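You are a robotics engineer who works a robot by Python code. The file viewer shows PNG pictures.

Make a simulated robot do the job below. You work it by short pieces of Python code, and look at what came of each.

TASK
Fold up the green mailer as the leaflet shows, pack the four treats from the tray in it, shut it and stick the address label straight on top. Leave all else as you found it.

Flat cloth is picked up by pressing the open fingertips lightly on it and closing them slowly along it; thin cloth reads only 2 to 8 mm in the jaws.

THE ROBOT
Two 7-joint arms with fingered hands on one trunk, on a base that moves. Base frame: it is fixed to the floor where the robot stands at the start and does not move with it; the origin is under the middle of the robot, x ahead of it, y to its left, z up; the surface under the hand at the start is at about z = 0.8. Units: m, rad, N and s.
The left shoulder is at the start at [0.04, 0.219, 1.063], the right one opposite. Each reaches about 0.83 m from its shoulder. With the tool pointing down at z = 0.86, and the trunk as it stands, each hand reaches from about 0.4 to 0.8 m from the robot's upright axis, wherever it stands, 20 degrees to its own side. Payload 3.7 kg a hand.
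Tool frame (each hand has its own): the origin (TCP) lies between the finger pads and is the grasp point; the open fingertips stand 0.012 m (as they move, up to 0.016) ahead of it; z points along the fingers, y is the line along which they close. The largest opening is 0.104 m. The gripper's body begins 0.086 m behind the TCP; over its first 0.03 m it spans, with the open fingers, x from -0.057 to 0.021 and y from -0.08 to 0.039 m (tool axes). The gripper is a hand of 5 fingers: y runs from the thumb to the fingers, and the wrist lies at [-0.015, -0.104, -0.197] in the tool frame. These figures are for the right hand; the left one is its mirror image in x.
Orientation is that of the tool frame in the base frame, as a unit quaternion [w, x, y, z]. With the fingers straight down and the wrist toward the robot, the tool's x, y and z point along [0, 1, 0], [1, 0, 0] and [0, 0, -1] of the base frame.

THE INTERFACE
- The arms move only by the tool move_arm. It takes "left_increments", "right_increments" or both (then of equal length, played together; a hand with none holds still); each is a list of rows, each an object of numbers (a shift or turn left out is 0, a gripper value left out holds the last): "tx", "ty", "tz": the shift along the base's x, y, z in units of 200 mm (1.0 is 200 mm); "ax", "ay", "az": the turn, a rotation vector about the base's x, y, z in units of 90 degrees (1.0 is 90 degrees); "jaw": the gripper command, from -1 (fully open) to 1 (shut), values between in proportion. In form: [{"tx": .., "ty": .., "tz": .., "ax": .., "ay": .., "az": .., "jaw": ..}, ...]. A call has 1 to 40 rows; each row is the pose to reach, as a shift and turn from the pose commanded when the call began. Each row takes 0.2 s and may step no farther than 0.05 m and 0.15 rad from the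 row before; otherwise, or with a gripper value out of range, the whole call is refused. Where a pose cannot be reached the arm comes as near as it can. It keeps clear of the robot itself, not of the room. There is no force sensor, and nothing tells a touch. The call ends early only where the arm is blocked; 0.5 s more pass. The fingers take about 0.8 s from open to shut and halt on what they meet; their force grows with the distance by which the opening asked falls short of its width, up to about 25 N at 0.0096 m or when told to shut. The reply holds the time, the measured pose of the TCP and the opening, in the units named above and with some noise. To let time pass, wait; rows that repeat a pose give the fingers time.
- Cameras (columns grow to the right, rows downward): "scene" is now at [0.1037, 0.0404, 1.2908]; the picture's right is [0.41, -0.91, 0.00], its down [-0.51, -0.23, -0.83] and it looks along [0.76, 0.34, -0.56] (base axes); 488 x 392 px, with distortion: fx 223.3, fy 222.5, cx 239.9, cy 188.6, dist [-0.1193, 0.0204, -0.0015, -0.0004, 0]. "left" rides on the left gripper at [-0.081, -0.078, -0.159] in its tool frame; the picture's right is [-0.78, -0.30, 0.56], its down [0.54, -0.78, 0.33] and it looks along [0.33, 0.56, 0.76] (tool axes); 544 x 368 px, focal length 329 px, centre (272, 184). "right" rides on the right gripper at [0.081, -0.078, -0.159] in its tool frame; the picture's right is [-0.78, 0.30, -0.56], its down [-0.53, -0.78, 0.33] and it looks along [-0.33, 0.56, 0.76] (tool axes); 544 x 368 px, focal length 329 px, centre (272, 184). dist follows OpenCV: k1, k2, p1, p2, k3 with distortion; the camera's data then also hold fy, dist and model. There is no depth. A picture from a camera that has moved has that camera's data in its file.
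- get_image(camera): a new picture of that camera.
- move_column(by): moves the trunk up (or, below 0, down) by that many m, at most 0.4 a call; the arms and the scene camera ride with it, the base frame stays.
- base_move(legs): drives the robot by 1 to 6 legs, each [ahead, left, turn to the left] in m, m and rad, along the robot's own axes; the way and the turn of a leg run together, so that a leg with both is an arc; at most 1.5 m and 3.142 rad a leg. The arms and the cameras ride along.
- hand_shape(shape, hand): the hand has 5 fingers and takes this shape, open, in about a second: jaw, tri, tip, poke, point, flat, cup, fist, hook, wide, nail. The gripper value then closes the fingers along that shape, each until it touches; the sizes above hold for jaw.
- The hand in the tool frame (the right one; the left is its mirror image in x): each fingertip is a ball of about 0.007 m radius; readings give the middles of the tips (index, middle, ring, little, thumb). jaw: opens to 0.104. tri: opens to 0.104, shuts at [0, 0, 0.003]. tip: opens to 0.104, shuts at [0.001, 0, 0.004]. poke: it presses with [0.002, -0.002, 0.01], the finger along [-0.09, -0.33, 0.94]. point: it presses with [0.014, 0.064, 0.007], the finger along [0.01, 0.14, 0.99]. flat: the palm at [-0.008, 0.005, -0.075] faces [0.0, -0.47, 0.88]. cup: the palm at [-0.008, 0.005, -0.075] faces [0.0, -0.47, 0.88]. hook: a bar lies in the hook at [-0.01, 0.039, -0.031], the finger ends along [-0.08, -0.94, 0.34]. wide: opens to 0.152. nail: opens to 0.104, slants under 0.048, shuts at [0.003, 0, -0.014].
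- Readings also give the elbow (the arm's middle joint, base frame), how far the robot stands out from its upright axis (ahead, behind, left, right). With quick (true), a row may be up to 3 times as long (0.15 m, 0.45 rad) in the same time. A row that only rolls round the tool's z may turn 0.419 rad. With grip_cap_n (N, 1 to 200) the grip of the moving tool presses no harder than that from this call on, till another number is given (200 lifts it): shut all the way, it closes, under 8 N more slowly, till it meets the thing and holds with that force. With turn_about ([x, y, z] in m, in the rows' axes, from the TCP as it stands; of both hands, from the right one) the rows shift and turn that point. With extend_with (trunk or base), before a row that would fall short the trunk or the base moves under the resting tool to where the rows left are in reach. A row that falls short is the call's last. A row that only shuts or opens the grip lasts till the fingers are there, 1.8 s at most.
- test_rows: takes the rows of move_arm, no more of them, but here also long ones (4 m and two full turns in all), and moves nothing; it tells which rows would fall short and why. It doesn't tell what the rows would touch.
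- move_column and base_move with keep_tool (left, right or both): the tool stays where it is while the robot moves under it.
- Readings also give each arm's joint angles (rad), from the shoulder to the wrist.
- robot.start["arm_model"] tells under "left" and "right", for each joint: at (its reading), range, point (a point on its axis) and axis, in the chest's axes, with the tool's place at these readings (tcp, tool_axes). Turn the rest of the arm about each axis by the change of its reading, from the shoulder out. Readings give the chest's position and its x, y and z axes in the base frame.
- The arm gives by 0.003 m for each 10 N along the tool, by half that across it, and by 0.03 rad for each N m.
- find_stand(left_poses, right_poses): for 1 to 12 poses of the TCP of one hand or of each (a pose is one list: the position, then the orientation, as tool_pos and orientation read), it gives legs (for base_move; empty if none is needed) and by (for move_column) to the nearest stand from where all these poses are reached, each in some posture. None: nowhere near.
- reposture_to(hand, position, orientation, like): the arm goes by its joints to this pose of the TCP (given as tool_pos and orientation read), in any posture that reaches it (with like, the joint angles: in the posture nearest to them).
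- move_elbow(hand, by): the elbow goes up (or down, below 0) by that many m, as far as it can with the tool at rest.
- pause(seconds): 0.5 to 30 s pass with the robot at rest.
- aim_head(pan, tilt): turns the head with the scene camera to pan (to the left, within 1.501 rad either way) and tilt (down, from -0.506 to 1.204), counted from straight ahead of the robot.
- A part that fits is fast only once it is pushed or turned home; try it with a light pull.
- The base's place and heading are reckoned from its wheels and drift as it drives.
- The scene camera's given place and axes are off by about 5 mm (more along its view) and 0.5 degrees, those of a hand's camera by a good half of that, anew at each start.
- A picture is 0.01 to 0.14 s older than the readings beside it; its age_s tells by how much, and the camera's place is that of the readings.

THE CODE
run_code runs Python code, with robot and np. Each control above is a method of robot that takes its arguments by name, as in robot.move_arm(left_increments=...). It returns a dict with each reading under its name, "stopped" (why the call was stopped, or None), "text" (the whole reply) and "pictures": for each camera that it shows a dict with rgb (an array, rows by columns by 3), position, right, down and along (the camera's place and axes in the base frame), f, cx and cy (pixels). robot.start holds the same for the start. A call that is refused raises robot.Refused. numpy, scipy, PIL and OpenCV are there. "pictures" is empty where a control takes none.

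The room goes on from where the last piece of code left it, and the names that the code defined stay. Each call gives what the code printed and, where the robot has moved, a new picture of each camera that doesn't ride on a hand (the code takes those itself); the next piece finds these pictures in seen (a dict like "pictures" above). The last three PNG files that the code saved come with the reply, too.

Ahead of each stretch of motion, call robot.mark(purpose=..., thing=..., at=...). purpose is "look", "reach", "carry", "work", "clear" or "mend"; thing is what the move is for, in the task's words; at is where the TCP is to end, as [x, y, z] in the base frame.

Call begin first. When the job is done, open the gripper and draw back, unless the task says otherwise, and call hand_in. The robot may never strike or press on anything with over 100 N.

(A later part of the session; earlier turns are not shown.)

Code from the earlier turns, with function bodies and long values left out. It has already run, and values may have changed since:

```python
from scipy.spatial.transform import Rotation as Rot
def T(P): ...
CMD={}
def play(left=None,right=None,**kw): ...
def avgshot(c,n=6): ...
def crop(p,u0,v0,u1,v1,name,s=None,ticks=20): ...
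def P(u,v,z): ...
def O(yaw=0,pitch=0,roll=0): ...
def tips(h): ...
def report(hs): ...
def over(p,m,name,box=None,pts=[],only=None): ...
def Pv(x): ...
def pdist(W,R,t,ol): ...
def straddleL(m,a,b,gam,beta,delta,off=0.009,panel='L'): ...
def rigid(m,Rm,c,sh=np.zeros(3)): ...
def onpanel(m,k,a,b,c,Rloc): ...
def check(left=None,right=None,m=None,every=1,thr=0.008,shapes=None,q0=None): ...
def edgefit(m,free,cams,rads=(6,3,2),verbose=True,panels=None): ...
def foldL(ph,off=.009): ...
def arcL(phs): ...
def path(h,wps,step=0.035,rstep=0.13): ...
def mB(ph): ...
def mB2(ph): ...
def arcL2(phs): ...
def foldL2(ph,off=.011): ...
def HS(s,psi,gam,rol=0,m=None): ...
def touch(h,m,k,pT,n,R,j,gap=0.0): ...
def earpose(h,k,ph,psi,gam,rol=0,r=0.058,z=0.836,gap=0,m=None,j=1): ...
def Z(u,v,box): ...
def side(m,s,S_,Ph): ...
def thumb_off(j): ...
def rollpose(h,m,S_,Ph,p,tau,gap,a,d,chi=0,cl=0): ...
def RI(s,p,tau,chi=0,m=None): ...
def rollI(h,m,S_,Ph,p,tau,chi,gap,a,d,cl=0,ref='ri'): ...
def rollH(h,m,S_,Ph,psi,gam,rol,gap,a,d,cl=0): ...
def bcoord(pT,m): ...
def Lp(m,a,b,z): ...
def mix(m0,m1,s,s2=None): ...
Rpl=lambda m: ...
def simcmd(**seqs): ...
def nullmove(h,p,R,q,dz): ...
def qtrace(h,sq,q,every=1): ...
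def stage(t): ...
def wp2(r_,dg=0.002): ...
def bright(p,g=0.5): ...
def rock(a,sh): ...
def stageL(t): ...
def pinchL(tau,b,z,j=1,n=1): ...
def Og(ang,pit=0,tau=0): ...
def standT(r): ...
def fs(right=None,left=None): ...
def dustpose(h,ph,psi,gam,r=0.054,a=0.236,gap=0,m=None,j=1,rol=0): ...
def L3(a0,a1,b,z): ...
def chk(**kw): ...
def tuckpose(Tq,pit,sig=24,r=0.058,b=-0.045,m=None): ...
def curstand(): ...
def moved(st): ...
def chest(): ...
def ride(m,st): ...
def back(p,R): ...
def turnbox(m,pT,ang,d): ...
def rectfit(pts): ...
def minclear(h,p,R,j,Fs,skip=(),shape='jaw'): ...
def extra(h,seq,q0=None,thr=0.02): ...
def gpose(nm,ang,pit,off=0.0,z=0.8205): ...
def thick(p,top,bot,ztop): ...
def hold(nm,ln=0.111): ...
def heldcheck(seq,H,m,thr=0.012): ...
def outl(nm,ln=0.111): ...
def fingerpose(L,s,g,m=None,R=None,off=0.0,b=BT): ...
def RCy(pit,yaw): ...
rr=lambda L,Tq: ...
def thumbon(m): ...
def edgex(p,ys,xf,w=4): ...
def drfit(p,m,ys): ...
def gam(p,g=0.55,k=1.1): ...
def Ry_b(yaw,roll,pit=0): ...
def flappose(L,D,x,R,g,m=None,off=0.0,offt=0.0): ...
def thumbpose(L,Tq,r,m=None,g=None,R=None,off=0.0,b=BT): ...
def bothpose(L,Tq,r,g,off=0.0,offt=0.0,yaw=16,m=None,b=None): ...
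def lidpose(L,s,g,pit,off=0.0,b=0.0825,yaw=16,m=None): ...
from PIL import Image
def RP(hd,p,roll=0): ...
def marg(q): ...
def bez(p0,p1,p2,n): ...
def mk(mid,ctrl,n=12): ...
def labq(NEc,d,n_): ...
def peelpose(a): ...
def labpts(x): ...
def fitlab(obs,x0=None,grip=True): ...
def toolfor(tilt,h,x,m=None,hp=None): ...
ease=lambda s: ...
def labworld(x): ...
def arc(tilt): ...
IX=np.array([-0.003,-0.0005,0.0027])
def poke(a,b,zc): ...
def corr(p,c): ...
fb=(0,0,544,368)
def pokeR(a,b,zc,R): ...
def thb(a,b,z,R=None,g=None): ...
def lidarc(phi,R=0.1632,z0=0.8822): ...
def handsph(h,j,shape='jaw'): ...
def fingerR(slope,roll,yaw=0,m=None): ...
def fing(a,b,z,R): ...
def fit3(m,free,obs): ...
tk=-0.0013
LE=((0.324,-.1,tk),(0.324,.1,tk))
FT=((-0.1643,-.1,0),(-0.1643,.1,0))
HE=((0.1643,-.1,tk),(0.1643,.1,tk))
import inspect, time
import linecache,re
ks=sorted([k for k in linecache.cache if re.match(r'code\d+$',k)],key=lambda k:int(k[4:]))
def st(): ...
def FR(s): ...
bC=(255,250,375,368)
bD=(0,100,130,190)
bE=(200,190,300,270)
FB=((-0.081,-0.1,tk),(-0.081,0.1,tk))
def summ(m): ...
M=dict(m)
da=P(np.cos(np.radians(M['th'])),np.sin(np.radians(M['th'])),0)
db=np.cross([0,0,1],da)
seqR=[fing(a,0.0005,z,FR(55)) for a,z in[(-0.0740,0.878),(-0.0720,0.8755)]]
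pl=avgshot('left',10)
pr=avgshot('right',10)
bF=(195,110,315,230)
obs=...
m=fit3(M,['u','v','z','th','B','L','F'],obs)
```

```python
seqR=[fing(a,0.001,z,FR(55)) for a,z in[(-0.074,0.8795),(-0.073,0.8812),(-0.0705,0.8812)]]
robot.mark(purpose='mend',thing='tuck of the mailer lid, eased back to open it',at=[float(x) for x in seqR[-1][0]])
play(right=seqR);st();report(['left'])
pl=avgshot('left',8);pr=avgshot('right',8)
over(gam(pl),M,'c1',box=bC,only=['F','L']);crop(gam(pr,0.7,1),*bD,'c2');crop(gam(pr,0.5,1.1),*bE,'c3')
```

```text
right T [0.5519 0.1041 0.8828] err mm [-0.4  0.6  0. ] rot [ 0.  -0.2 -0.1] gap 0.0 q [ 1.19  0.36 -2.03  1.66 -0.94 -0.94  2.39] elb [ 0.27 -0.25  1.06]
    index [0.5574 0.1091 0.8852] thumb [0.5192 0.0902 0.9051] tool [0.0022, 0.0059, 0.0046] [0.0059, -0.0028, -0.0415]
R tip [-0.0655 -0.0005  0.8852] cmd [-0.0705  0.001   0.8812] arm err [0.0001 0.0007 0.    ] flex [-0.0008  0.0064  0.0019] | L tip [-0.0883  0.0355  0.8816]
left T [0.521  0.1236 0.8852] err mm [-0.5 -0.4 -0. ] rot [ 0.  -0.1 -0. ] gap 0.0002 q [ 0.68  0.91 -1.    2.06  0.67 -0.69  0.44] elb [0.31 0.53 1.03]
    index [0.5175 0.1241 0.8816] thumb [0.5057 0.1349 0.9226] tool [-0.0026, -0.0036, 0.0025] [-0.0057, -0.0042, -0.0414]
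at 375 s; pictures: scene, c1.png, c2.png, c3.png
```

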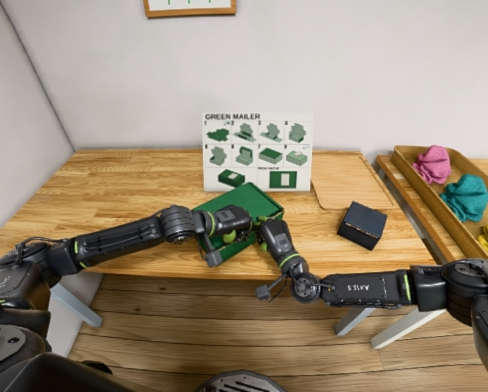

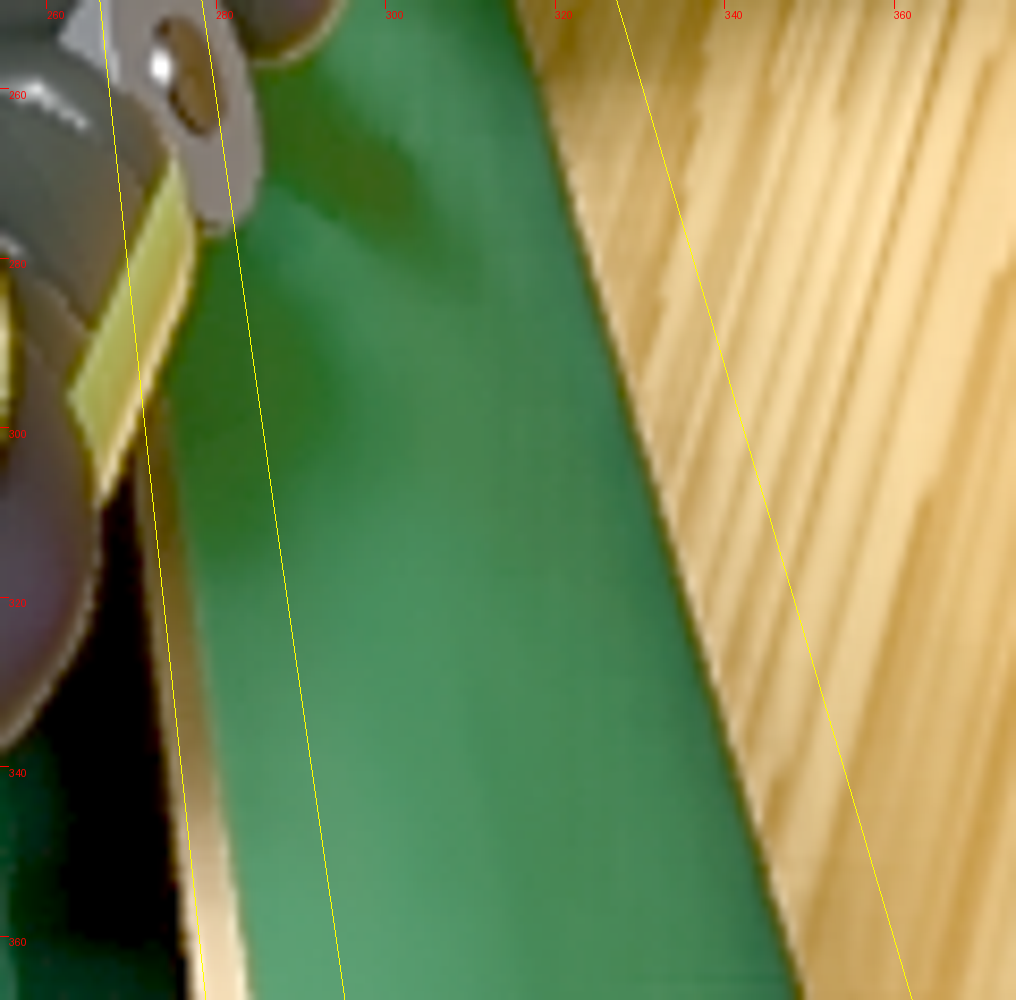

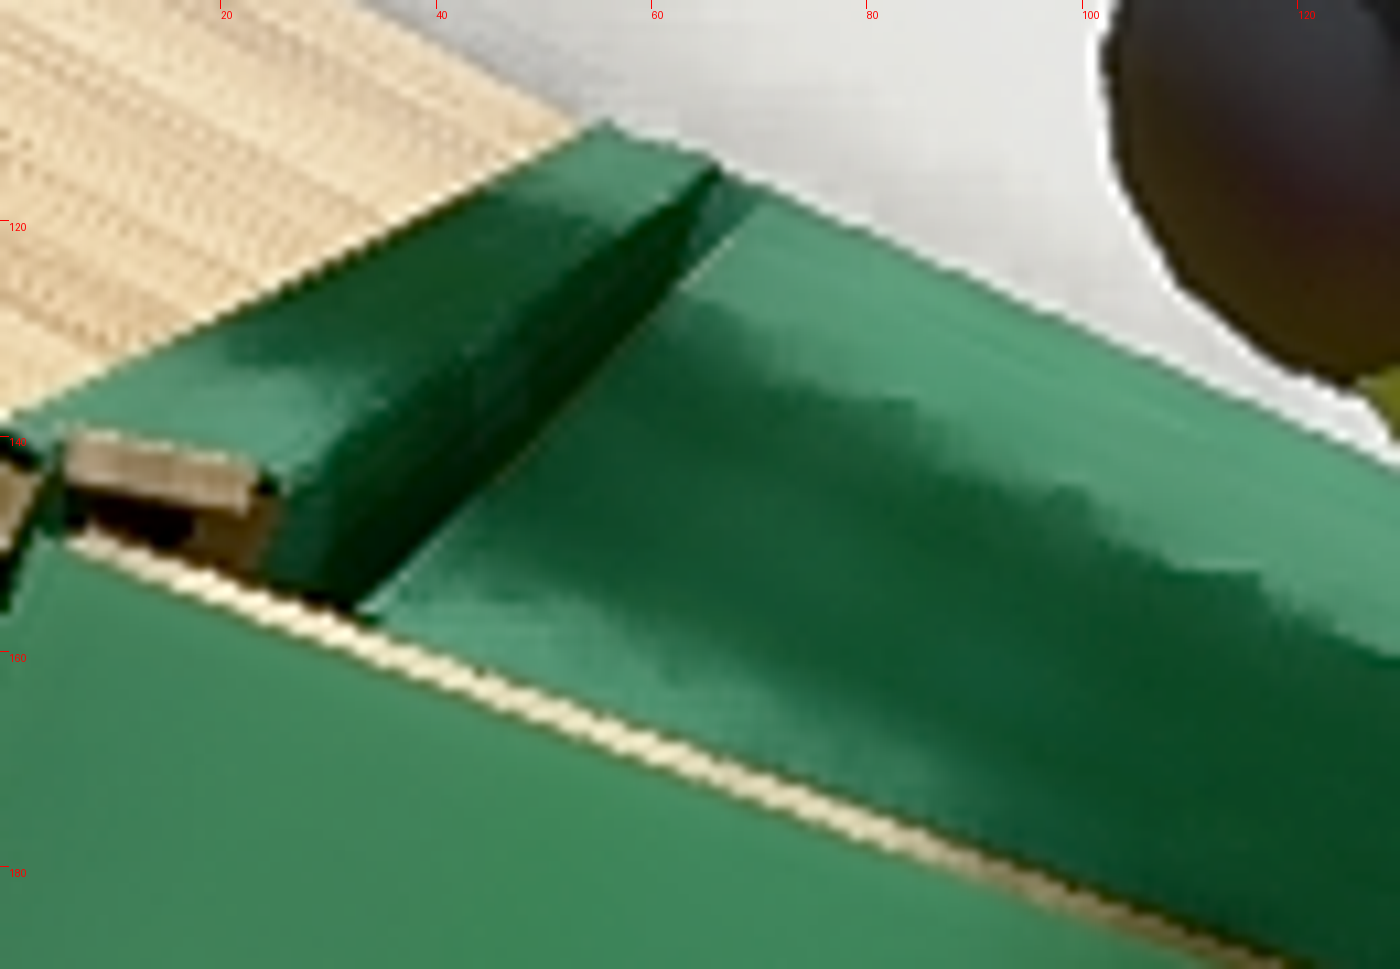

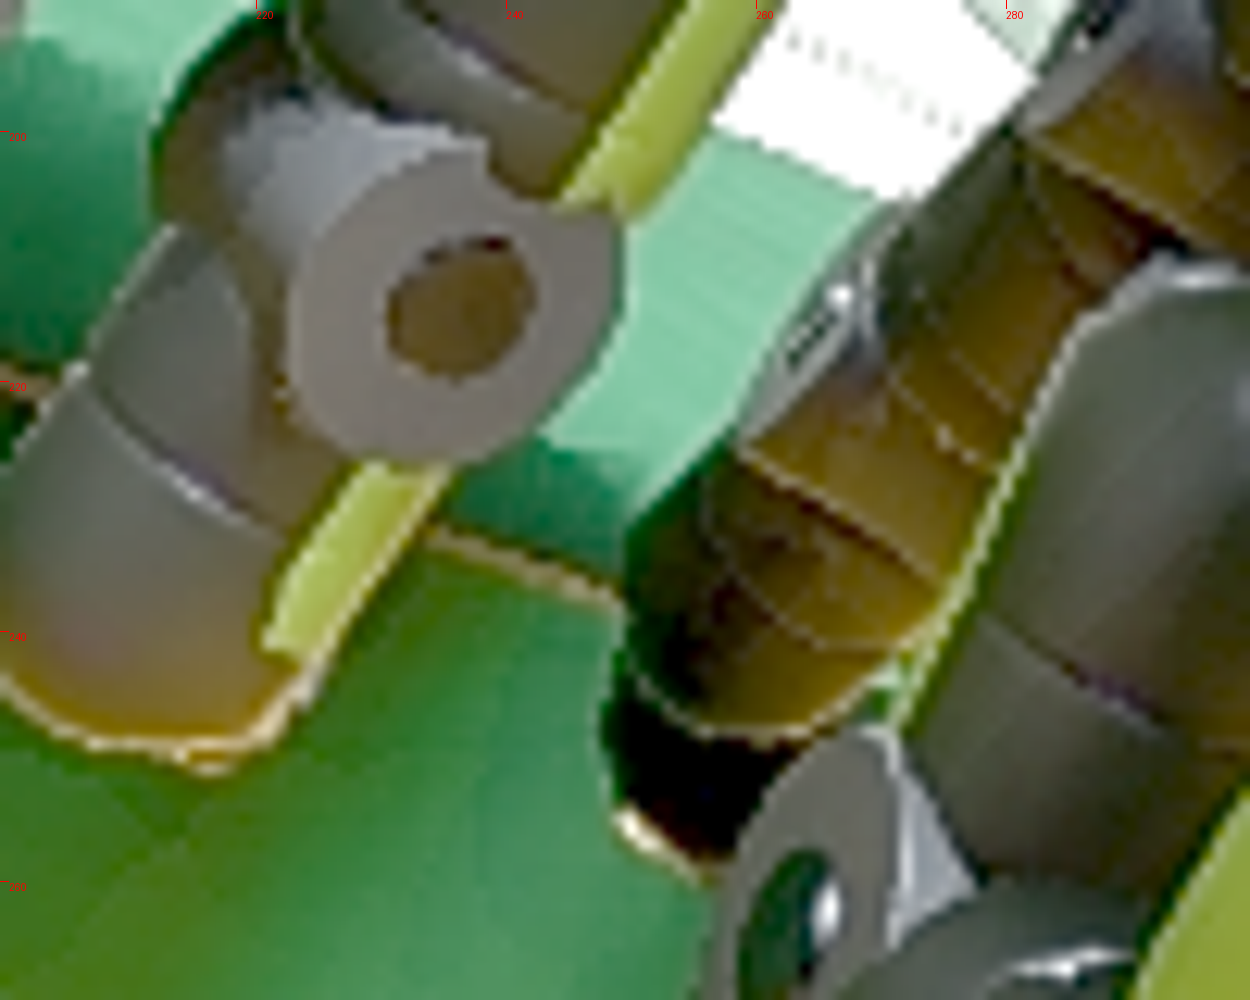

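```python
pl=avgshot('left',10);pr=avgshot('right',10)
crop(gam(pl),0,0,544,368,'c1');crop(gam(pr,0.7,1),0,0,544,368,'c2');bC2=(215,250,360,368);crop(gam(pl,0.45,1.2),*bC2,'c3')
```

```text
at 375 s; pictures: c1.png, c2.png, c3.png
```

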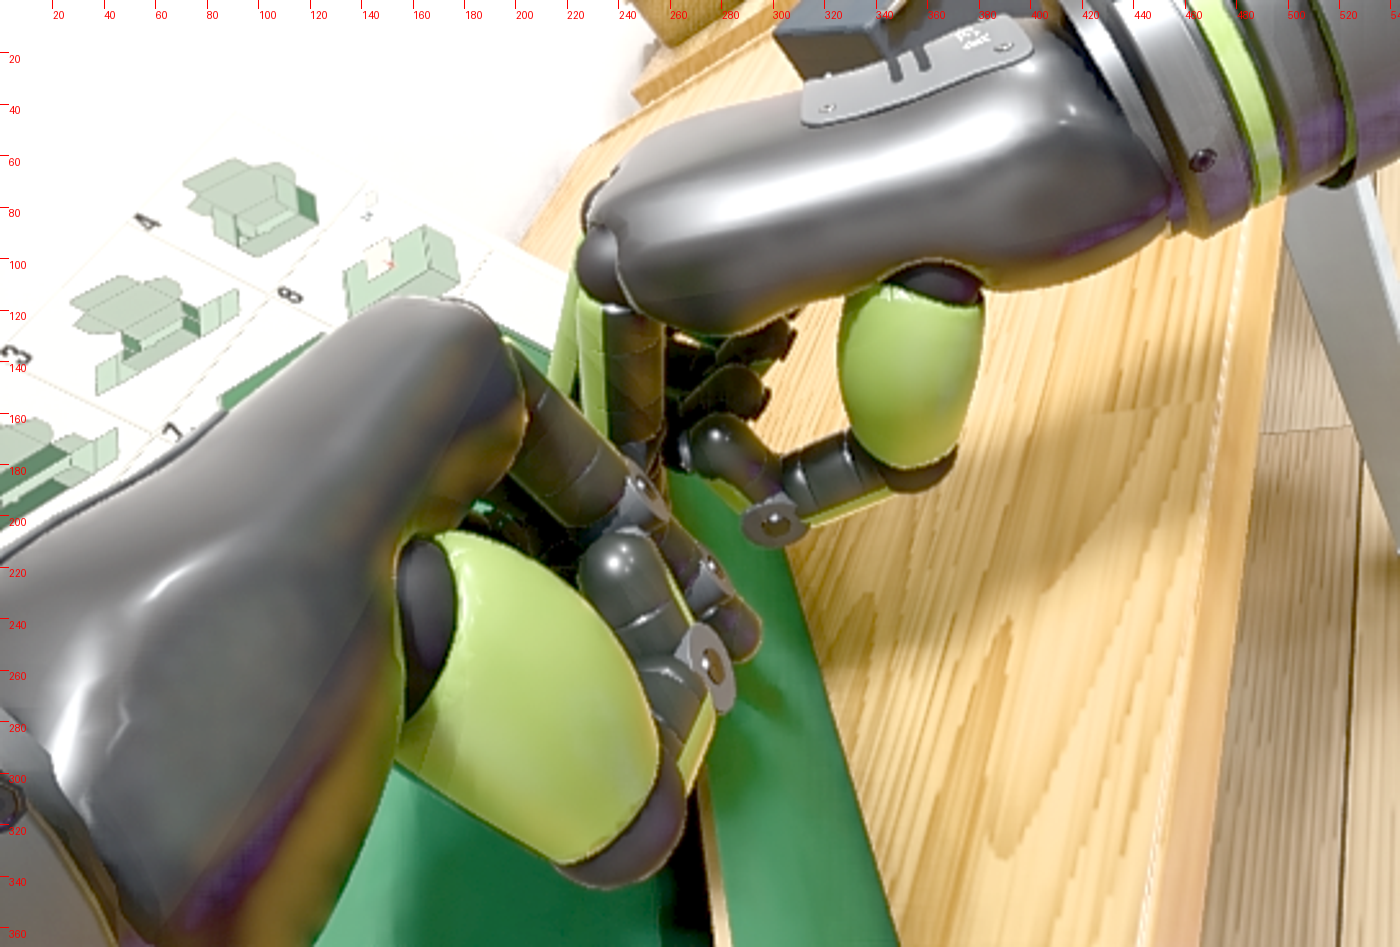

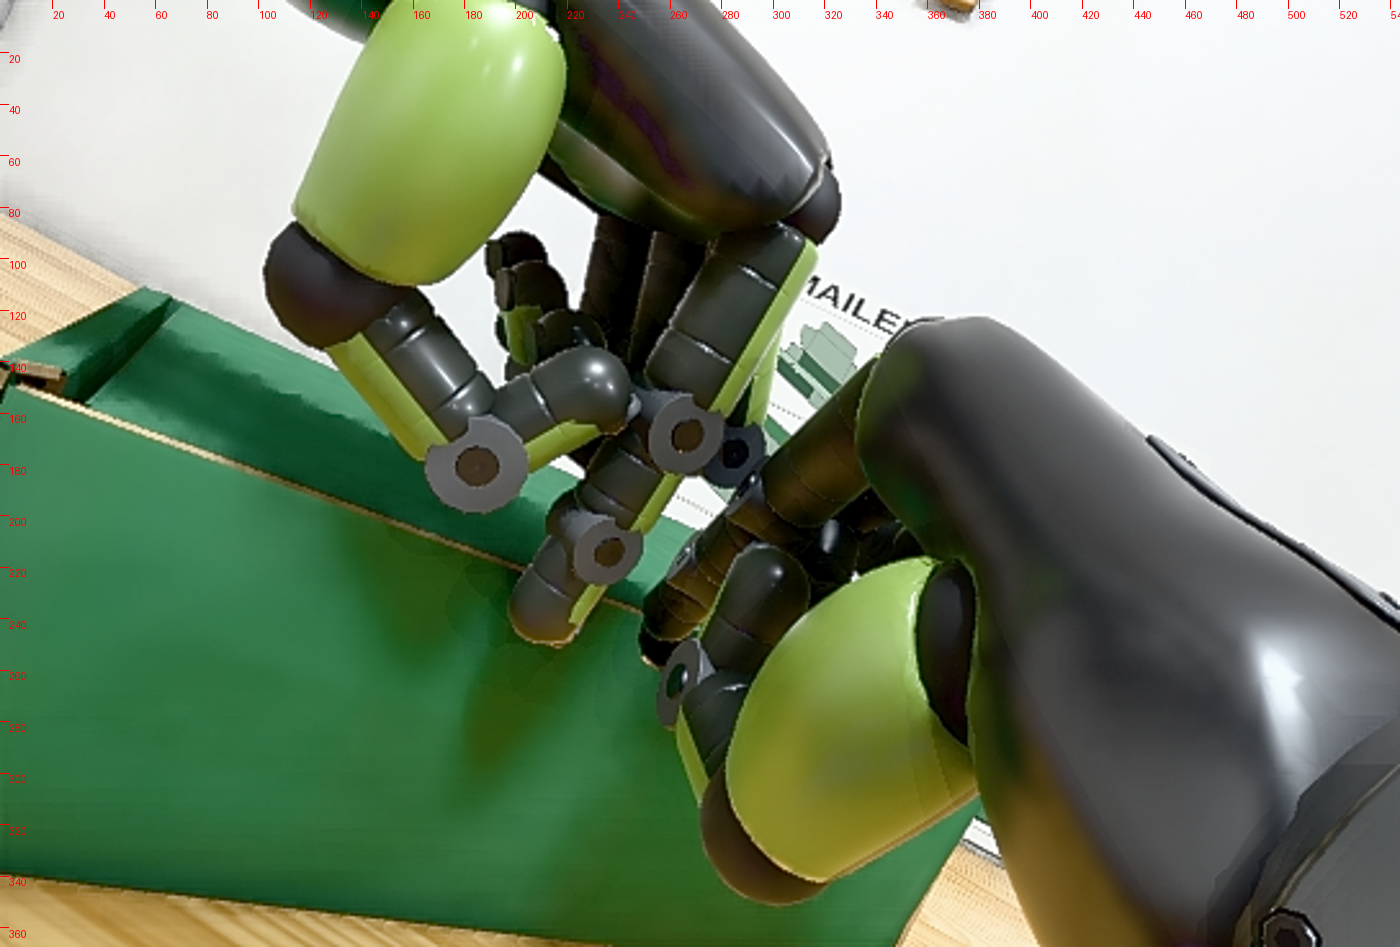

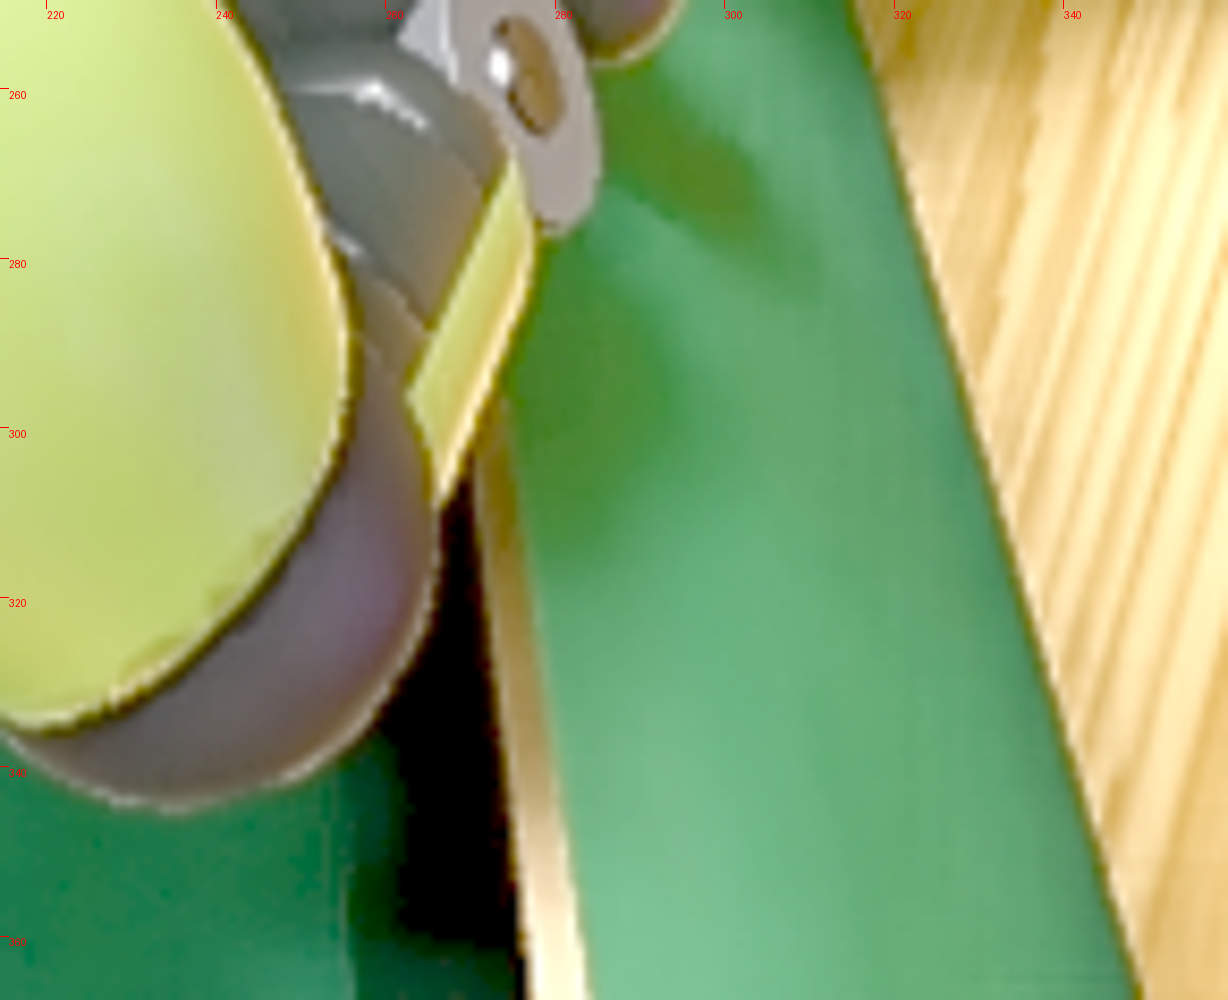

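```python
obs=[(pl,'L',*LE,Z(352,990,bC2)),(pl,'L',*LE,Z(335,770,bC2)),
(pl,'F',*FT,Z(560,990,bC2)),(pl,'F',*FT,Z(497,480,bC2)),
(pl,'F',*FB,Z(1140,990,bC2)),(pl,'F',*FB,Z(858,30,bC2)),
(pr,'F',*FT,Z(220,590,bD)),(pr,'F',*FT,Z(1240,955,bD)),(pr,'F',(-0.1643,0.011,0),None,Z(622,603,bE)),(pr,'F',(-0.1643,0.1255,0),None,Z(62,538,bD)),
(pr,'L',(0.324,0.1175,tk),None,Z(360,610,bD)),(pr,'L',(0.17,0.1175,tk),(0.32,0.1175,tk),Z(765,198,bD)),
(pr,'L',*HE,Z(1330,438,bD)),(pr,'L',*HE,Z(900,250,bD)),(pr,'L',*HE,Z(850,190,bE)),
(pr,'Rl',(-0.078,0.2125,tk),(0.078,0.2125,tk),Z(100,372,bD)),(pr,'Rl',(0.078,0.2125,tk),None,Z(605,120,bD)),
(pr,'F',*FB,Z(0,875,fb)),(pr,'F',*FB,Z(600,944,fb))]
m=fit3(M,['u','v','z','th','B','L','F'],obs);summ(m)
```

```text
{'u': 0.619, 'v': 0.1554, 'z': 0.8007, 'th': 38.2878, 'B': 87.4337, 'L': 94.3658, 'F': 84.8665} [ 0.1  0.2 -0.6 -0.9 -0.5  0.2  0.5  1.1  0.3  1.1 -0.4 -0.   0.9  0.2  0.1 -1.1 -1.3 -1.1  0.9 -0.6 -0.3  0.1  0.8]
lid edge [-0.0737  0.      0.8815] wall [-0.0885  0.      0.8837] hinge [0.0848 0.     0.8851] R [-0.0771  0.0018  0.8852] L [-0.0991  0.0383  0.8816]
at 375 s; pictures: none, as the robot has not moved
```

```python
def setM(m):
    global M,da,db
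    M=dict(m);da=P(np.cos(np.radians(M['th'])),np.sin(np.radians(M['th'])),0);db=np.cross([0,0,1],da)
setM(m);st();print(bcoord(T(CMD['left']['p']+CMD['left']['R']@IX),M))
RLh=O(M['th']-90,20,0)
seqL=[(pokeR(a,b,z,RLh),RLh,-1.0) for a,b,z in[(-0.0975,0.036,0.891),(-0.090,0.037,0.896),(-0.0795,0.038,0.895),(-0.0785,0.038,0.888),(-0.0785,0.038,0.8825)]]
seqR=[fing(a,0.001,z,FR(s)) for a,z,s in[(-0.083,0.885,57),(-0.085,0.886,60),(-0.086,0.885,63),(-0.0855,0.883,65),(-0.084,0.882,65)]]
Q=check(left=seqL,right=seqR,m=M,thr=0.0)
for s in(70,75,80):check(left=[seqL[-1]],right=[fing(-0.079,0.001,0.870,FR(s))],m=M,thr=0.002)
```

```text
R tip [-0.0771  0.0018  0.8852] cmd [-0.082   0.0034  0.8812] arm err [0.0001 0.0007 0.    ] flex [-0.0008  0.0064  0.0019] | L tip [-0.0991  0.0383  0.8816]
[-0.099   0.0354  0.8825]
l 0 [0.522 0.125 0.894]   other:mic_ -7,ix_ -0
r 0 [0.553 0.101 0.887]   other:ix_ -7,mic_ -0
l 4 [0.536 0.139 0.885]  [ 0.68  0.95 -0.99  2.04  0.7  -0.66  0.43] L:ix -2 | T:ix -2
r 4 [0.553 0.101 0.884]  [ 1.3   0.39 -2.02  1.72 -0.7  -0.75  2.26] 
l 0 [0.536 0.139 0.885]  [ 0.68  0.95 -0.99  2.04  0.7  -0.66  0.43] F:ix 1,ix_ 2 | L:ix -2,ix_ 2 | T:ix -2,ix_ 2 | other:mic_ 0
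r 0 [0.557 0.104 0.872]  [ 1.35  0.35 -2.06  1.69 -0.58 -0.69  2.23] F:ix_ -1,ix 0 | L:ix_ 0 | T:ix -2,ix_ -1 | other:ix_ 0
l 0 [0.536 0.139 0.885]  [ 0.68  0.95 -0.99  2.04  0.7  -0.66  0.43] F:ix 1,ix_ 2 | L:ix -2,ix_ 2 | T:ix -2,ix_ 2 | other:mic_ -3
r 0 [0.557 0.104 0.872]  [ 1.43  0.33 -2.1   1.69 -0.43 -0.63  2.17] F:ix_ -1,ix 0 | L:ix_ -0 | T:ix -2,ix_ -1 | other:ix_ -3
l 0 [0.536 0.139 0.885]  [ 0.68  0.95 -0.99  2.04  0.7  -0.66  0.43] F:ix 1,ix_ 2 | L:ix -2,ix_ 2 | T:ix -2,ix_ 2 | other:mic_ -6,ix_ 1
r 0 [0.557 0.104 0.872]  [ 1.51  0.29 -2.14  1.68 -0.27 -0.57  2.12] F:ix_ -0,ix 0 | L:ix_ -1 | T:ix -2,ix_ -2 | other:ix_ -6
at 375 s; pictures: none, as the robot has not moved
```

```python
import os,glob
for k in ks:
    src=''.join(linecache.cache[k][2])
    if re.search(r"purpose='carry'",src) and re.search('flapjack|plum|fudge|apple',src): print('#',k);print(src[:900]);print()
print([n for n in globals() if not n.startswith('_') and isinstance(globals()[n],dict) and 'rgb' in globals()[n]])
print(sorted(glob.glob('*.png'),key=os.path.getmtime))
```

```text
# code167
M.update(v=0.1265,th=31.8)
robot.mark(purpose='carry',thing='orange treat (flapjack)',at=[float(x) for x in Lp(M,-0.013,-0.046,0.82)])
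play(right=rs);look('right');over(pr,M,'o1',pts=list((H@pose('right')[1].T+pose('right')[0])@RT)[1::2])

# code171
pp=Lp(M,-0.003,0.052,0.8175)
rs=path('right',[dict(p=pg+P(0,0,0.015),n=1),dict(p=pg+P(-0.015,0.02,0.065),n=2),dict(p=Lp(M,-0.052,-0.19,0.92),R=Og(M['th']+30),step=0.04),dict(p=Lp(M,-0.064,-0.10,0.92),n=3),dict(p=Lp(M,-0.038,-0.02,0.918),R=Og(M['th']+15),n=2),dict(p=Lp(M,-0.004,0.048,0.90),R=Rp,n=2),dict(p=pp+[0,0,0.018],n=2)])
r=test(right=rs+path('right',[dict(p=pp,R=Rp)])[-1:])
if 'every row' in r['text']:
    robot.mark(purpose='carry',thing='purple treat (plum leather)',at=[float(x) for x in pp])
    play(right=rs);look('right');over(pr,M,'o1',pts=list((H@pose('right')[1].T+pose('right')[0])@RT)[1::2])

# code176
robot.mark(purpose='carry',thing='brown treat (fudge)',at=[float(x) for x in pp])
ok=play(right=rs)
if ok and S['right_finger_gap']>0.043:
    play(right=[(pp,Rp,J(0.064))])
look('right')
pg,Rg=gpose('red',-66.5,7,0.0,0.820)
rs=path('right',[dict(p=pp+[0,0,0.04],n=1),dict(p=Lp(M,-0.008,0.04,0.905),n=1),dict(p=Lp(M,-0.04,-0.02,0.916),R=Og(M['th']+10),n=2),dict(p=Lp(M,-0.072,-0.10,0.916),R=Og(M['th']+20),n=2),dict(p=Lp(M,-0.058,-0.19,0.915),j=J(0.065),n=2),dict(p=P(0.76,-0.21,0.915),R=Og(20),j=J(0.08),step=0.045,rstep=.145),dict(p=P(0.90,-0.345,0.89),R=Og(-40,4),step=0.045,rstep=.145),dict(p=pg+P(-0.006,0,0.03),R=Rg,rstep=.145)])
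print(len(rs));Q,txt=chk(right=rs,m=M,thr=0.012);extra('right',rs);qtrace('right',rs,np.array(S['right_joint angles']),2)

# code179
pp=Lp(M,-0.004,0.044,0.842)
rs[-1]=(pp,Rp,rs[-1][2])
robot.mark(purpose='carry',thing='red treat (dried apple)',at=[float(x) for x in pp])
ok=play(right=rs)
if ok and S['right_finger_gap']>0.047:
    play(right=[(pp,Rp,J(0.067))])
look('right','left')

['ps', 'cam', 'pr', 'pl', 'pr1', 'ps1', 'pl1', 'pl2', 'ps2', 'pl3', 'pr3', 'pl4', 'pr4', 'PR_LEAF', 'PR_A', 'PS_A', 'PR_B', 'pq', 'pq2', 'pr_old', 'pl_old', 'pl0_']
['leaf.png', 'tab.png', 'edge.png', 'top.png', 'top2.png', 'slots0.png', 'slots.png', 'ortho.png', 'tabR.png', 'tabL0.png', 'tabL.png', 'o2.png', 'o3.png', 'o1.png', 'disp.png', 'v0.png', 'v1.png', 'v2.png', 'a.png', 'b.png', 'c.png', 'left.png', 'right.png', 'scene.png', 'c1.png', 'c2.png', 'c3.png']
at 375 s; pictures: none, as the robot has not moved
```

View o1.png

```text
The path o1.png is not an absolute path, it should start with `/`. Maybe you meant /o1.png?
```

```python
print(os.getcwd());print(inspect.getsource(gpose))
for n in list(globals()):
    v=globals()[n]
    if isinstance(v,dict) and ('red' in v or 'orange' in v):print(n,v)
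W=Image.new('RGB',(1632,1104))
for i,n in enumerate(['ps1','pl1','pr1','pl2','pl3','pr3','pl4','pr4','pl_old']):
    W.paste(Image.fromarray(globals()[n]['rgb']),((i%3)*544,(i//3)*368))
W.save('c1.png');Image.open('o1.png').save('c2.png');Image.open('o3.png').save('c3.png')
```

```text
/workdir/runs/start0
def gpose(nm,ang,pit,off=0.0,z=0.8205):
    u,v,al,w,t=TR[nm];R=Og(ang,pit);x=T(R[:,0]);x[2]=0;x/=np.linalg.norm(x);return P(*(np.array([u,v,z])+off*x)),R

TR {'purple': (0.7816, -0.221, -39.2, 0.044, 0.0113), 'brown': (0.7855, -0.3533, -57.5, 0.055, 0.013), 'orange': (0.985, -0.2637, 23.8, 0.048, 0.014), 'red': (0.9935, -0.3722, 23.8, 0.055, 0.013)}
at 375 s; pictures: c1.png, c2.png, c3.png
```

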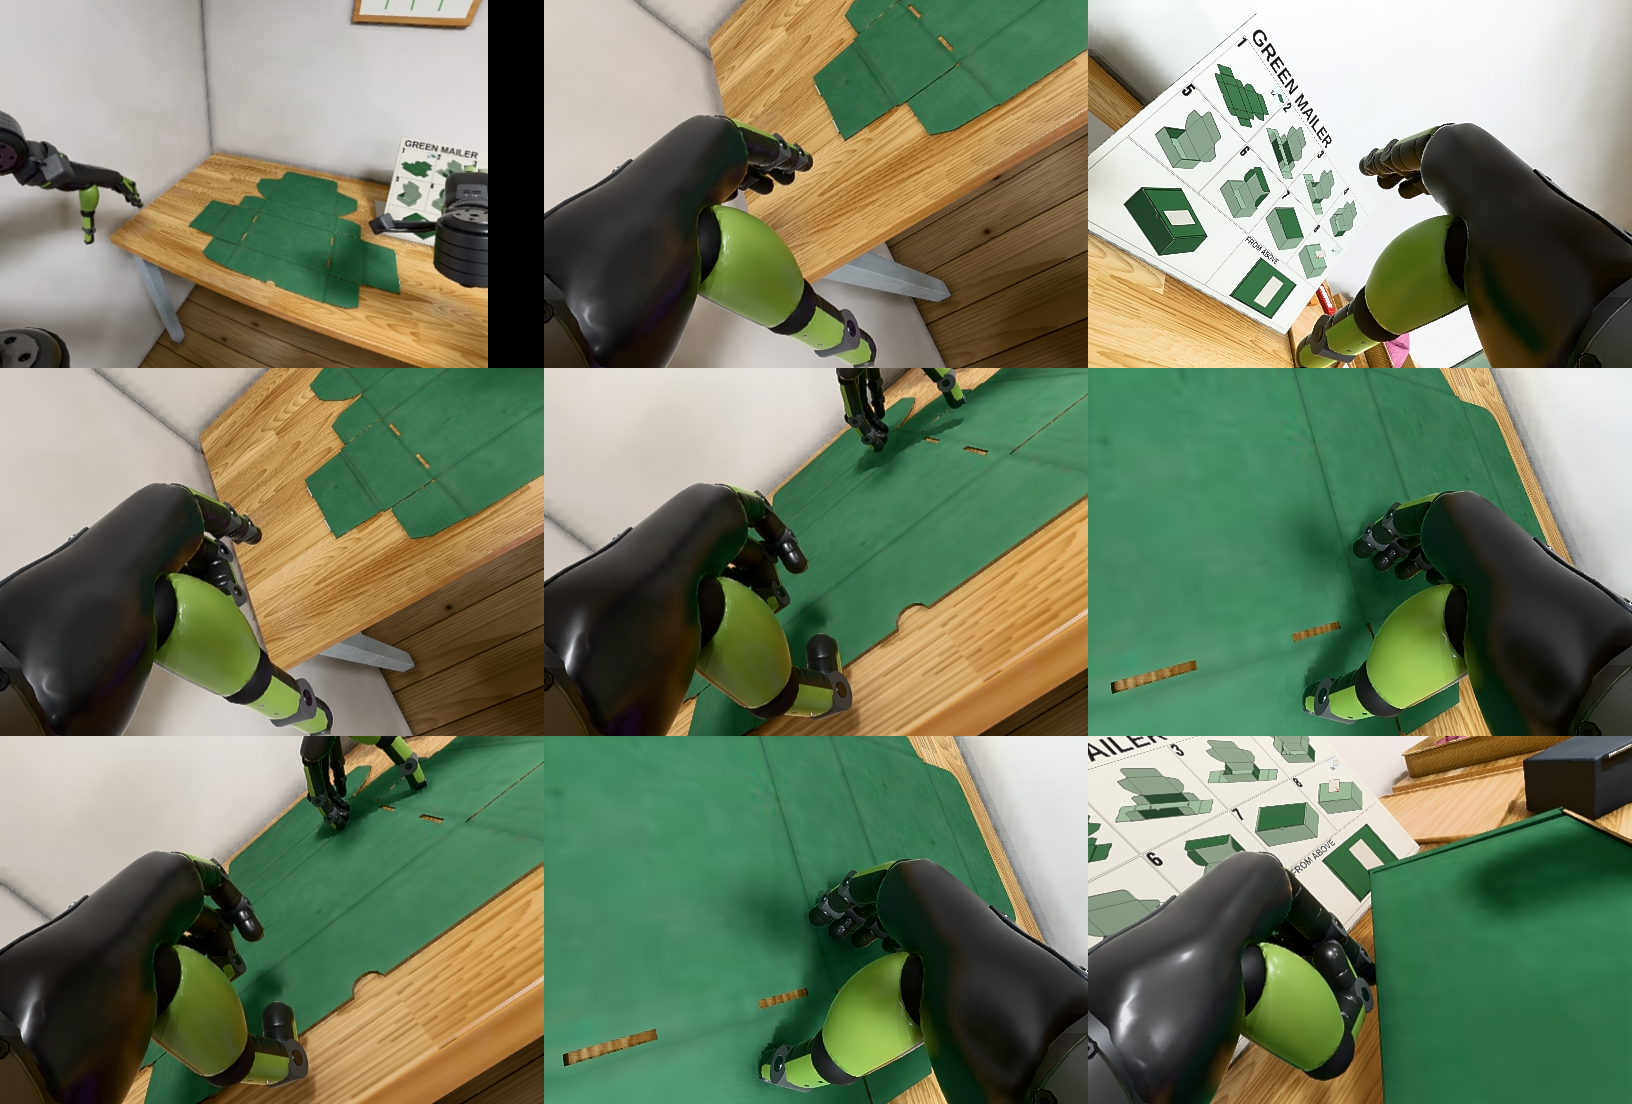

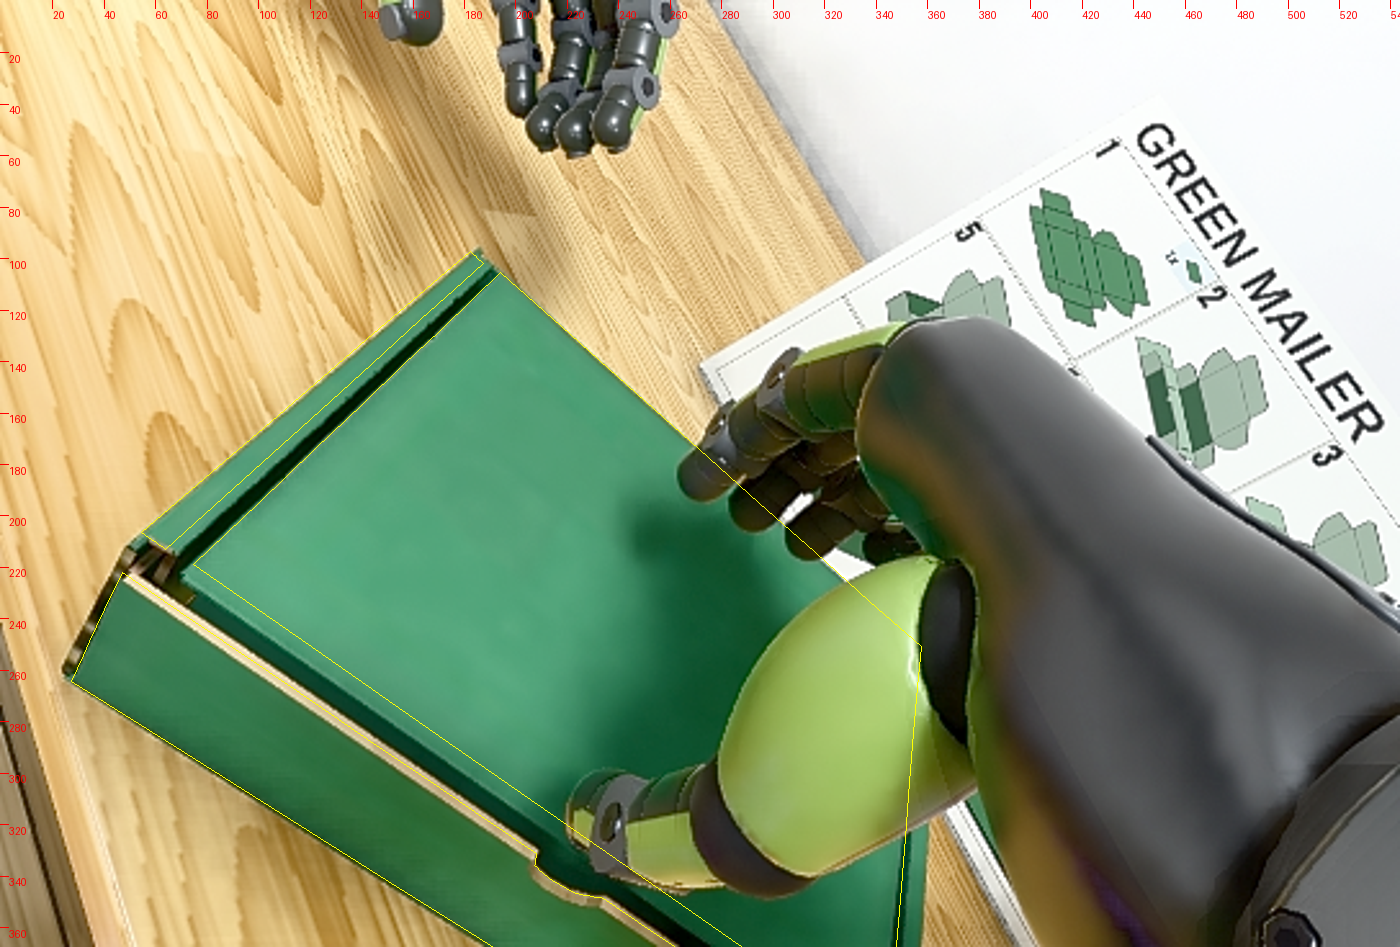

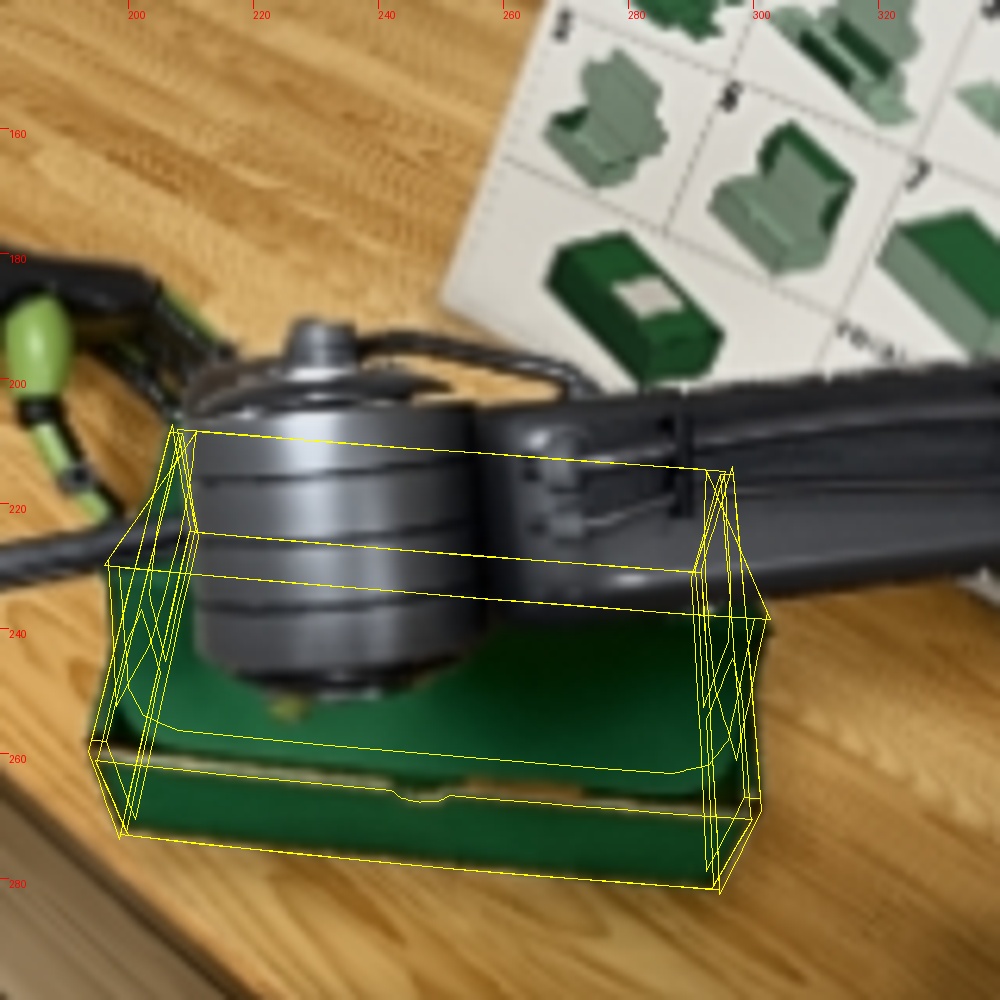

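```python
def RLt(t,pit=20):return Rot.from_rotvec(db*np.radians(-t)).as_matrix()@O(M['th']-90,pit,0)
def lf(a,b,z,t,pit=20):R=RLt(t,pit);return (pokeR(a,b,z,R),R,-1.0)
RH_=fingerR(42,8,-6)
seqL=[lf(*x) for x in[(-0.0985,0.036,0.890,0),(-0.093,0.035,0.897,-1),(-0.085,0.034,0.8985,-2),(-0.0795,0.034,0.8955,-3)]]
seqR=[fing(a,b,z,R) for a,b,z,R in[(-0.084,0.002,0.889,FR(54)),(-0.086,-0.006,0.896,FR(50)),(-0.088,-0.02,0.897,fingerR(46,8,-7)),(-0.0895,-0.032,0.8955,RH_)]]
Q=check(left=seqL,right=seqR,m=M,thr=0.002)
for t,a,z,L in[(15,-0.0755,0.872,94),(30,-0.072,0.877,92),(42,-0.070,0.882,90),(42,-0.068,0.91,80),(42,-0.058,0.935,70),(45,-0.04,0.965,58),(45,-0.025,0.985,50)]:
    print('==',t);check(left=[lf(a,0.034,z,t)],right=[seqR[-1]],m=dict(M,L=L,T=115,B=86),thr=0.004)
```

```text
l 0 [0.521 0.125 0.893]   other:mic_ -8,ix_ -2,ix 1
r 0 [0.552 0.101 0.891]   other:ix_ -8,mic_ -1,th_ 1
l 3 [0.538 0.135 0.898]  [ 0.72  0.95 -0.99  2.03  0.8  -0.66  0.41] 
r 3 [0.568 0.071 0.897]  [ 1.11  0.4  -1.98  1.49 -1.35 -0.99  2.72] 
== 15
l 0 [0.54  0.137 0.875]  [ 0.63  0.87 -1.    2.09  0.35 -0.8   0.45] F:th_ -2,ix_ -1,ix 4 | L:ix_ 0,th_ 4 | T:ix_ 0,ix 2,th_ 4
r 0 [0.568 0.071 0.897]  [ 1.12  0.4  -2.    1.49 -1.34 -1.01  2.72] F:ix 4
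== 30
l 0 [0.542 0.139 0.881]  [ 0.61  0.82 -1.05  2.15  0.08 -0.95  0.4 ] F:th_ -1,ix_ 1 | L:ix_ 0,th_ 4 | T:ix -2,ix_ -1,th_ 4
r 0 [0.568 0.071 0.897]  [ 1.12  0.4  -2.    1.49 -1.34 -1.01  2.72] F:ix 4
== 42
l 0 [0.543 0.139 0.886]  [ 0.59  0.77 -1.11  2.17 -0.14 -1.04  0.34] F:th_ 1,ix_ 2 | L:ix_ 1 | T:ix -4,ix_ -1
r 0 [0.568 0.071 0.897]  [ 1.12  0.4  -2.    1.49 -1.34 -1.01  2.72] F:ix 4
== 42
l 0 [0.545 0.141 0.914]  [ 0.66  0.79 -1.1   2.22 -0.05 -1.1   0.32] L:ix_ 3 | T:ix -4,ix_ -1
r 0 [0.568 0.071 0.897]  [ 1.12  0.4  -2.    1.49 -1.34 -1.01  2.72] F:ix 4
== 42
l 0 [0.552 0.147 0.939]  [ 0.73  0.82 -1.09  2.25  0.04 -1.12  0.3 ] L:ix_ 2 | T:ix -7,ix_ -3
r 0 [0.568 0.071 0.897]  [ 1.12  0.4  -2.    1.49 -1.34 -1.01  2.72] F:ix 4
== 45
l 0 [0.566 0.158 0.969]  [ 0.81  0.86 -1.08  2.26  0.11 -1.14  0.26] L:ix_ 1,ix 2 | T:ix_ -7,ix -5
r 0 [0.568 0.071 0.897]  [ 1.12  0.4  -2.    1.49 -1.34 -1.01  2.72] F:ix 4
== 45
l 0 [0.578 0.167 0.989]  [ 0.87  0.89 -1.05  2.25  0.2  -1.12  0.23] L:ix -2,ix_ -2 | T:ix_ -8,ix -4
r 0 [0.568 0.071 0.897]  [ 1.12  0.4  -2.    1.49 -1.34 -1.01  2.72] F:ix 4
at 375 s; pictures: none, as the robot has not moved
```

```python
PIT=5;BL=0.046
seqL=[lf(*x) for x in[(-0.0985,0.039,0.890,0,18),(-0.093,0.043,0.897,-1,13),(-0.085,BL,0.8985,-2,8),(-0.0797,BL,0.8945,-3,PIT)]]
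Q=check(left=seqL,right=seqR,m=M,thr=0.002)
for t,a,z,L in[(0,-0.0795,0.868,94),(15,-0.0755,0.870,94),(30,-0.072,0.877,92),(42,-0.070,0.882,90)]:
    print('==',t);check(left=[lf(a,BL,z,t,PIT)],right=[seqR[-1]],m=dict(M,L=L,T=115,B=86),thr=0.004)
robot.mark(purpose='mend',thing='gap in front of the mailer lid, to lever it open',at=[float(x) for x in seqL[-1][0]])
play(left=seqL,right=seqR);st()
pl=avgshot('left',8);pr=avgshot('right',8)
bG=(215,130,345,300)
over(gam(pl),M,'c1',box=bG,only=['F','L'],pts=[tips('left')[0]]);over(gam(pr,0.7,1),M,'c2',only=['F','L','Rl'],pts=[tips('left')[0],tips('right')[0]]);over(gam(pl),M,'c3',only=['F','L','Rr'])
```

```text
l 0 [0.52  0.127 0.893]   other:mic_ -8,ix_ 0
r 0 [0.552 0.101 0.891]   other:ix_ -8,mic_ 0
l 3 [0.531 0.144 0.897]  [ 0.89  0.88 -1.04  1.98  1.   -0.99  0.34] 
r 3 [0.568 0.071 0.897]  [ 1.11  0.4  -1.98  1.49 -1.35 -0.99  2.72] 
== 0
l 0 [0.531 0.144 0.871]  [ 0.85  0.87 -1.09  1.97  0.88 -0.95  0.37] F:ix_ -2,ix -1,th_ 3 | L:ix_ 1 | T:ix_ 1
r 0 [0.568 0.071 0.897]  [ 1.12  0.4  -2.    1.49 -1.34 -1.01  2.72] F:ix 4
== 15
l 0 [0.533 0.146 0.873]  [ 0.81  0.8  -1.09  2.07  0.55 -1.13  0.41] F:ix_ -2,th_ 2,ix 3 | L:ix_ 1 | T:ix_ 1,ix 3
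r 0 [0.568 0.071 0.897]  [ 1.12  0.4  -2.    1.49 -1.34 -1.01  2.72] F:ix 4
== 30
l 0 [0.535 0.147 0.881]  [ 0.79  0.73 -1.14  2.14  0.25 -1.31  0.39] F:ix_ 0 | L:ix_ 0 | T:ix -2,ix_ -1
r 0 [0.568 0.071 0.897]  [ 1.12  0.4  -2.    1.49 -1.34 -1.01  2.72] F:ix 4
== 42
l 0 [0.536 0.148 0.886]  [ 0.77  0.66 -1.21  2.15  0.01 -1.43  0.34] F:ix_ 2 | L:ix_ 1 | T:ix -4,ix_ -1
r 0 [0.568 0.071 0.897]  [ 1.12  0.4  -2.    1.49 -1.34 -1.01  2.72] F:ix 4
left T [0.5314 0.145  0.8954] err mm [ 0.8  1.2 -1.7] rot [ 0.  -0.2  0.3] gap 0.0002 q [ 0.89  0.88 -1.06  1.98  0.98 -0.98  0.36] elb [0.34 0.52 1.05]
    index [0.5297 0.1443 0.8928] thumb [0.5243 0.1471 0.9359] tool [-0.0017, -0.0007, 0.0026] [-0.0062, -0.0024, -0.0406]
right T [0.568  0.0712 0.8952] err mm [-0.3  0.3 -1.4] rot [ 0.2  0.1 -0. ] gap 0.0 q [ 1.14  0.39 -2.04  1.5  -1.33 -1.03  2.74] elb [ 0.26 -0.26  1.05]
    index [0.5701 0.0748 0.8951] thumb [0.5324 0.0537 0.9091] tool [0.0019, 0.0011, 0.0036] [0.0059, -0.0028, -0.0415]
R tip [-0.0883 -0.033   0.8951] cmd [-0.0895 -0.032   0.8955] arm err [-0.0001  0.0004 -0.0014] flex [-0.0011  0.0016  0.0009] | L tip [-0.077   0.0466  0.8928]
at 376 s; pictures: scene, c1.png, c2.png, c3.png
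```

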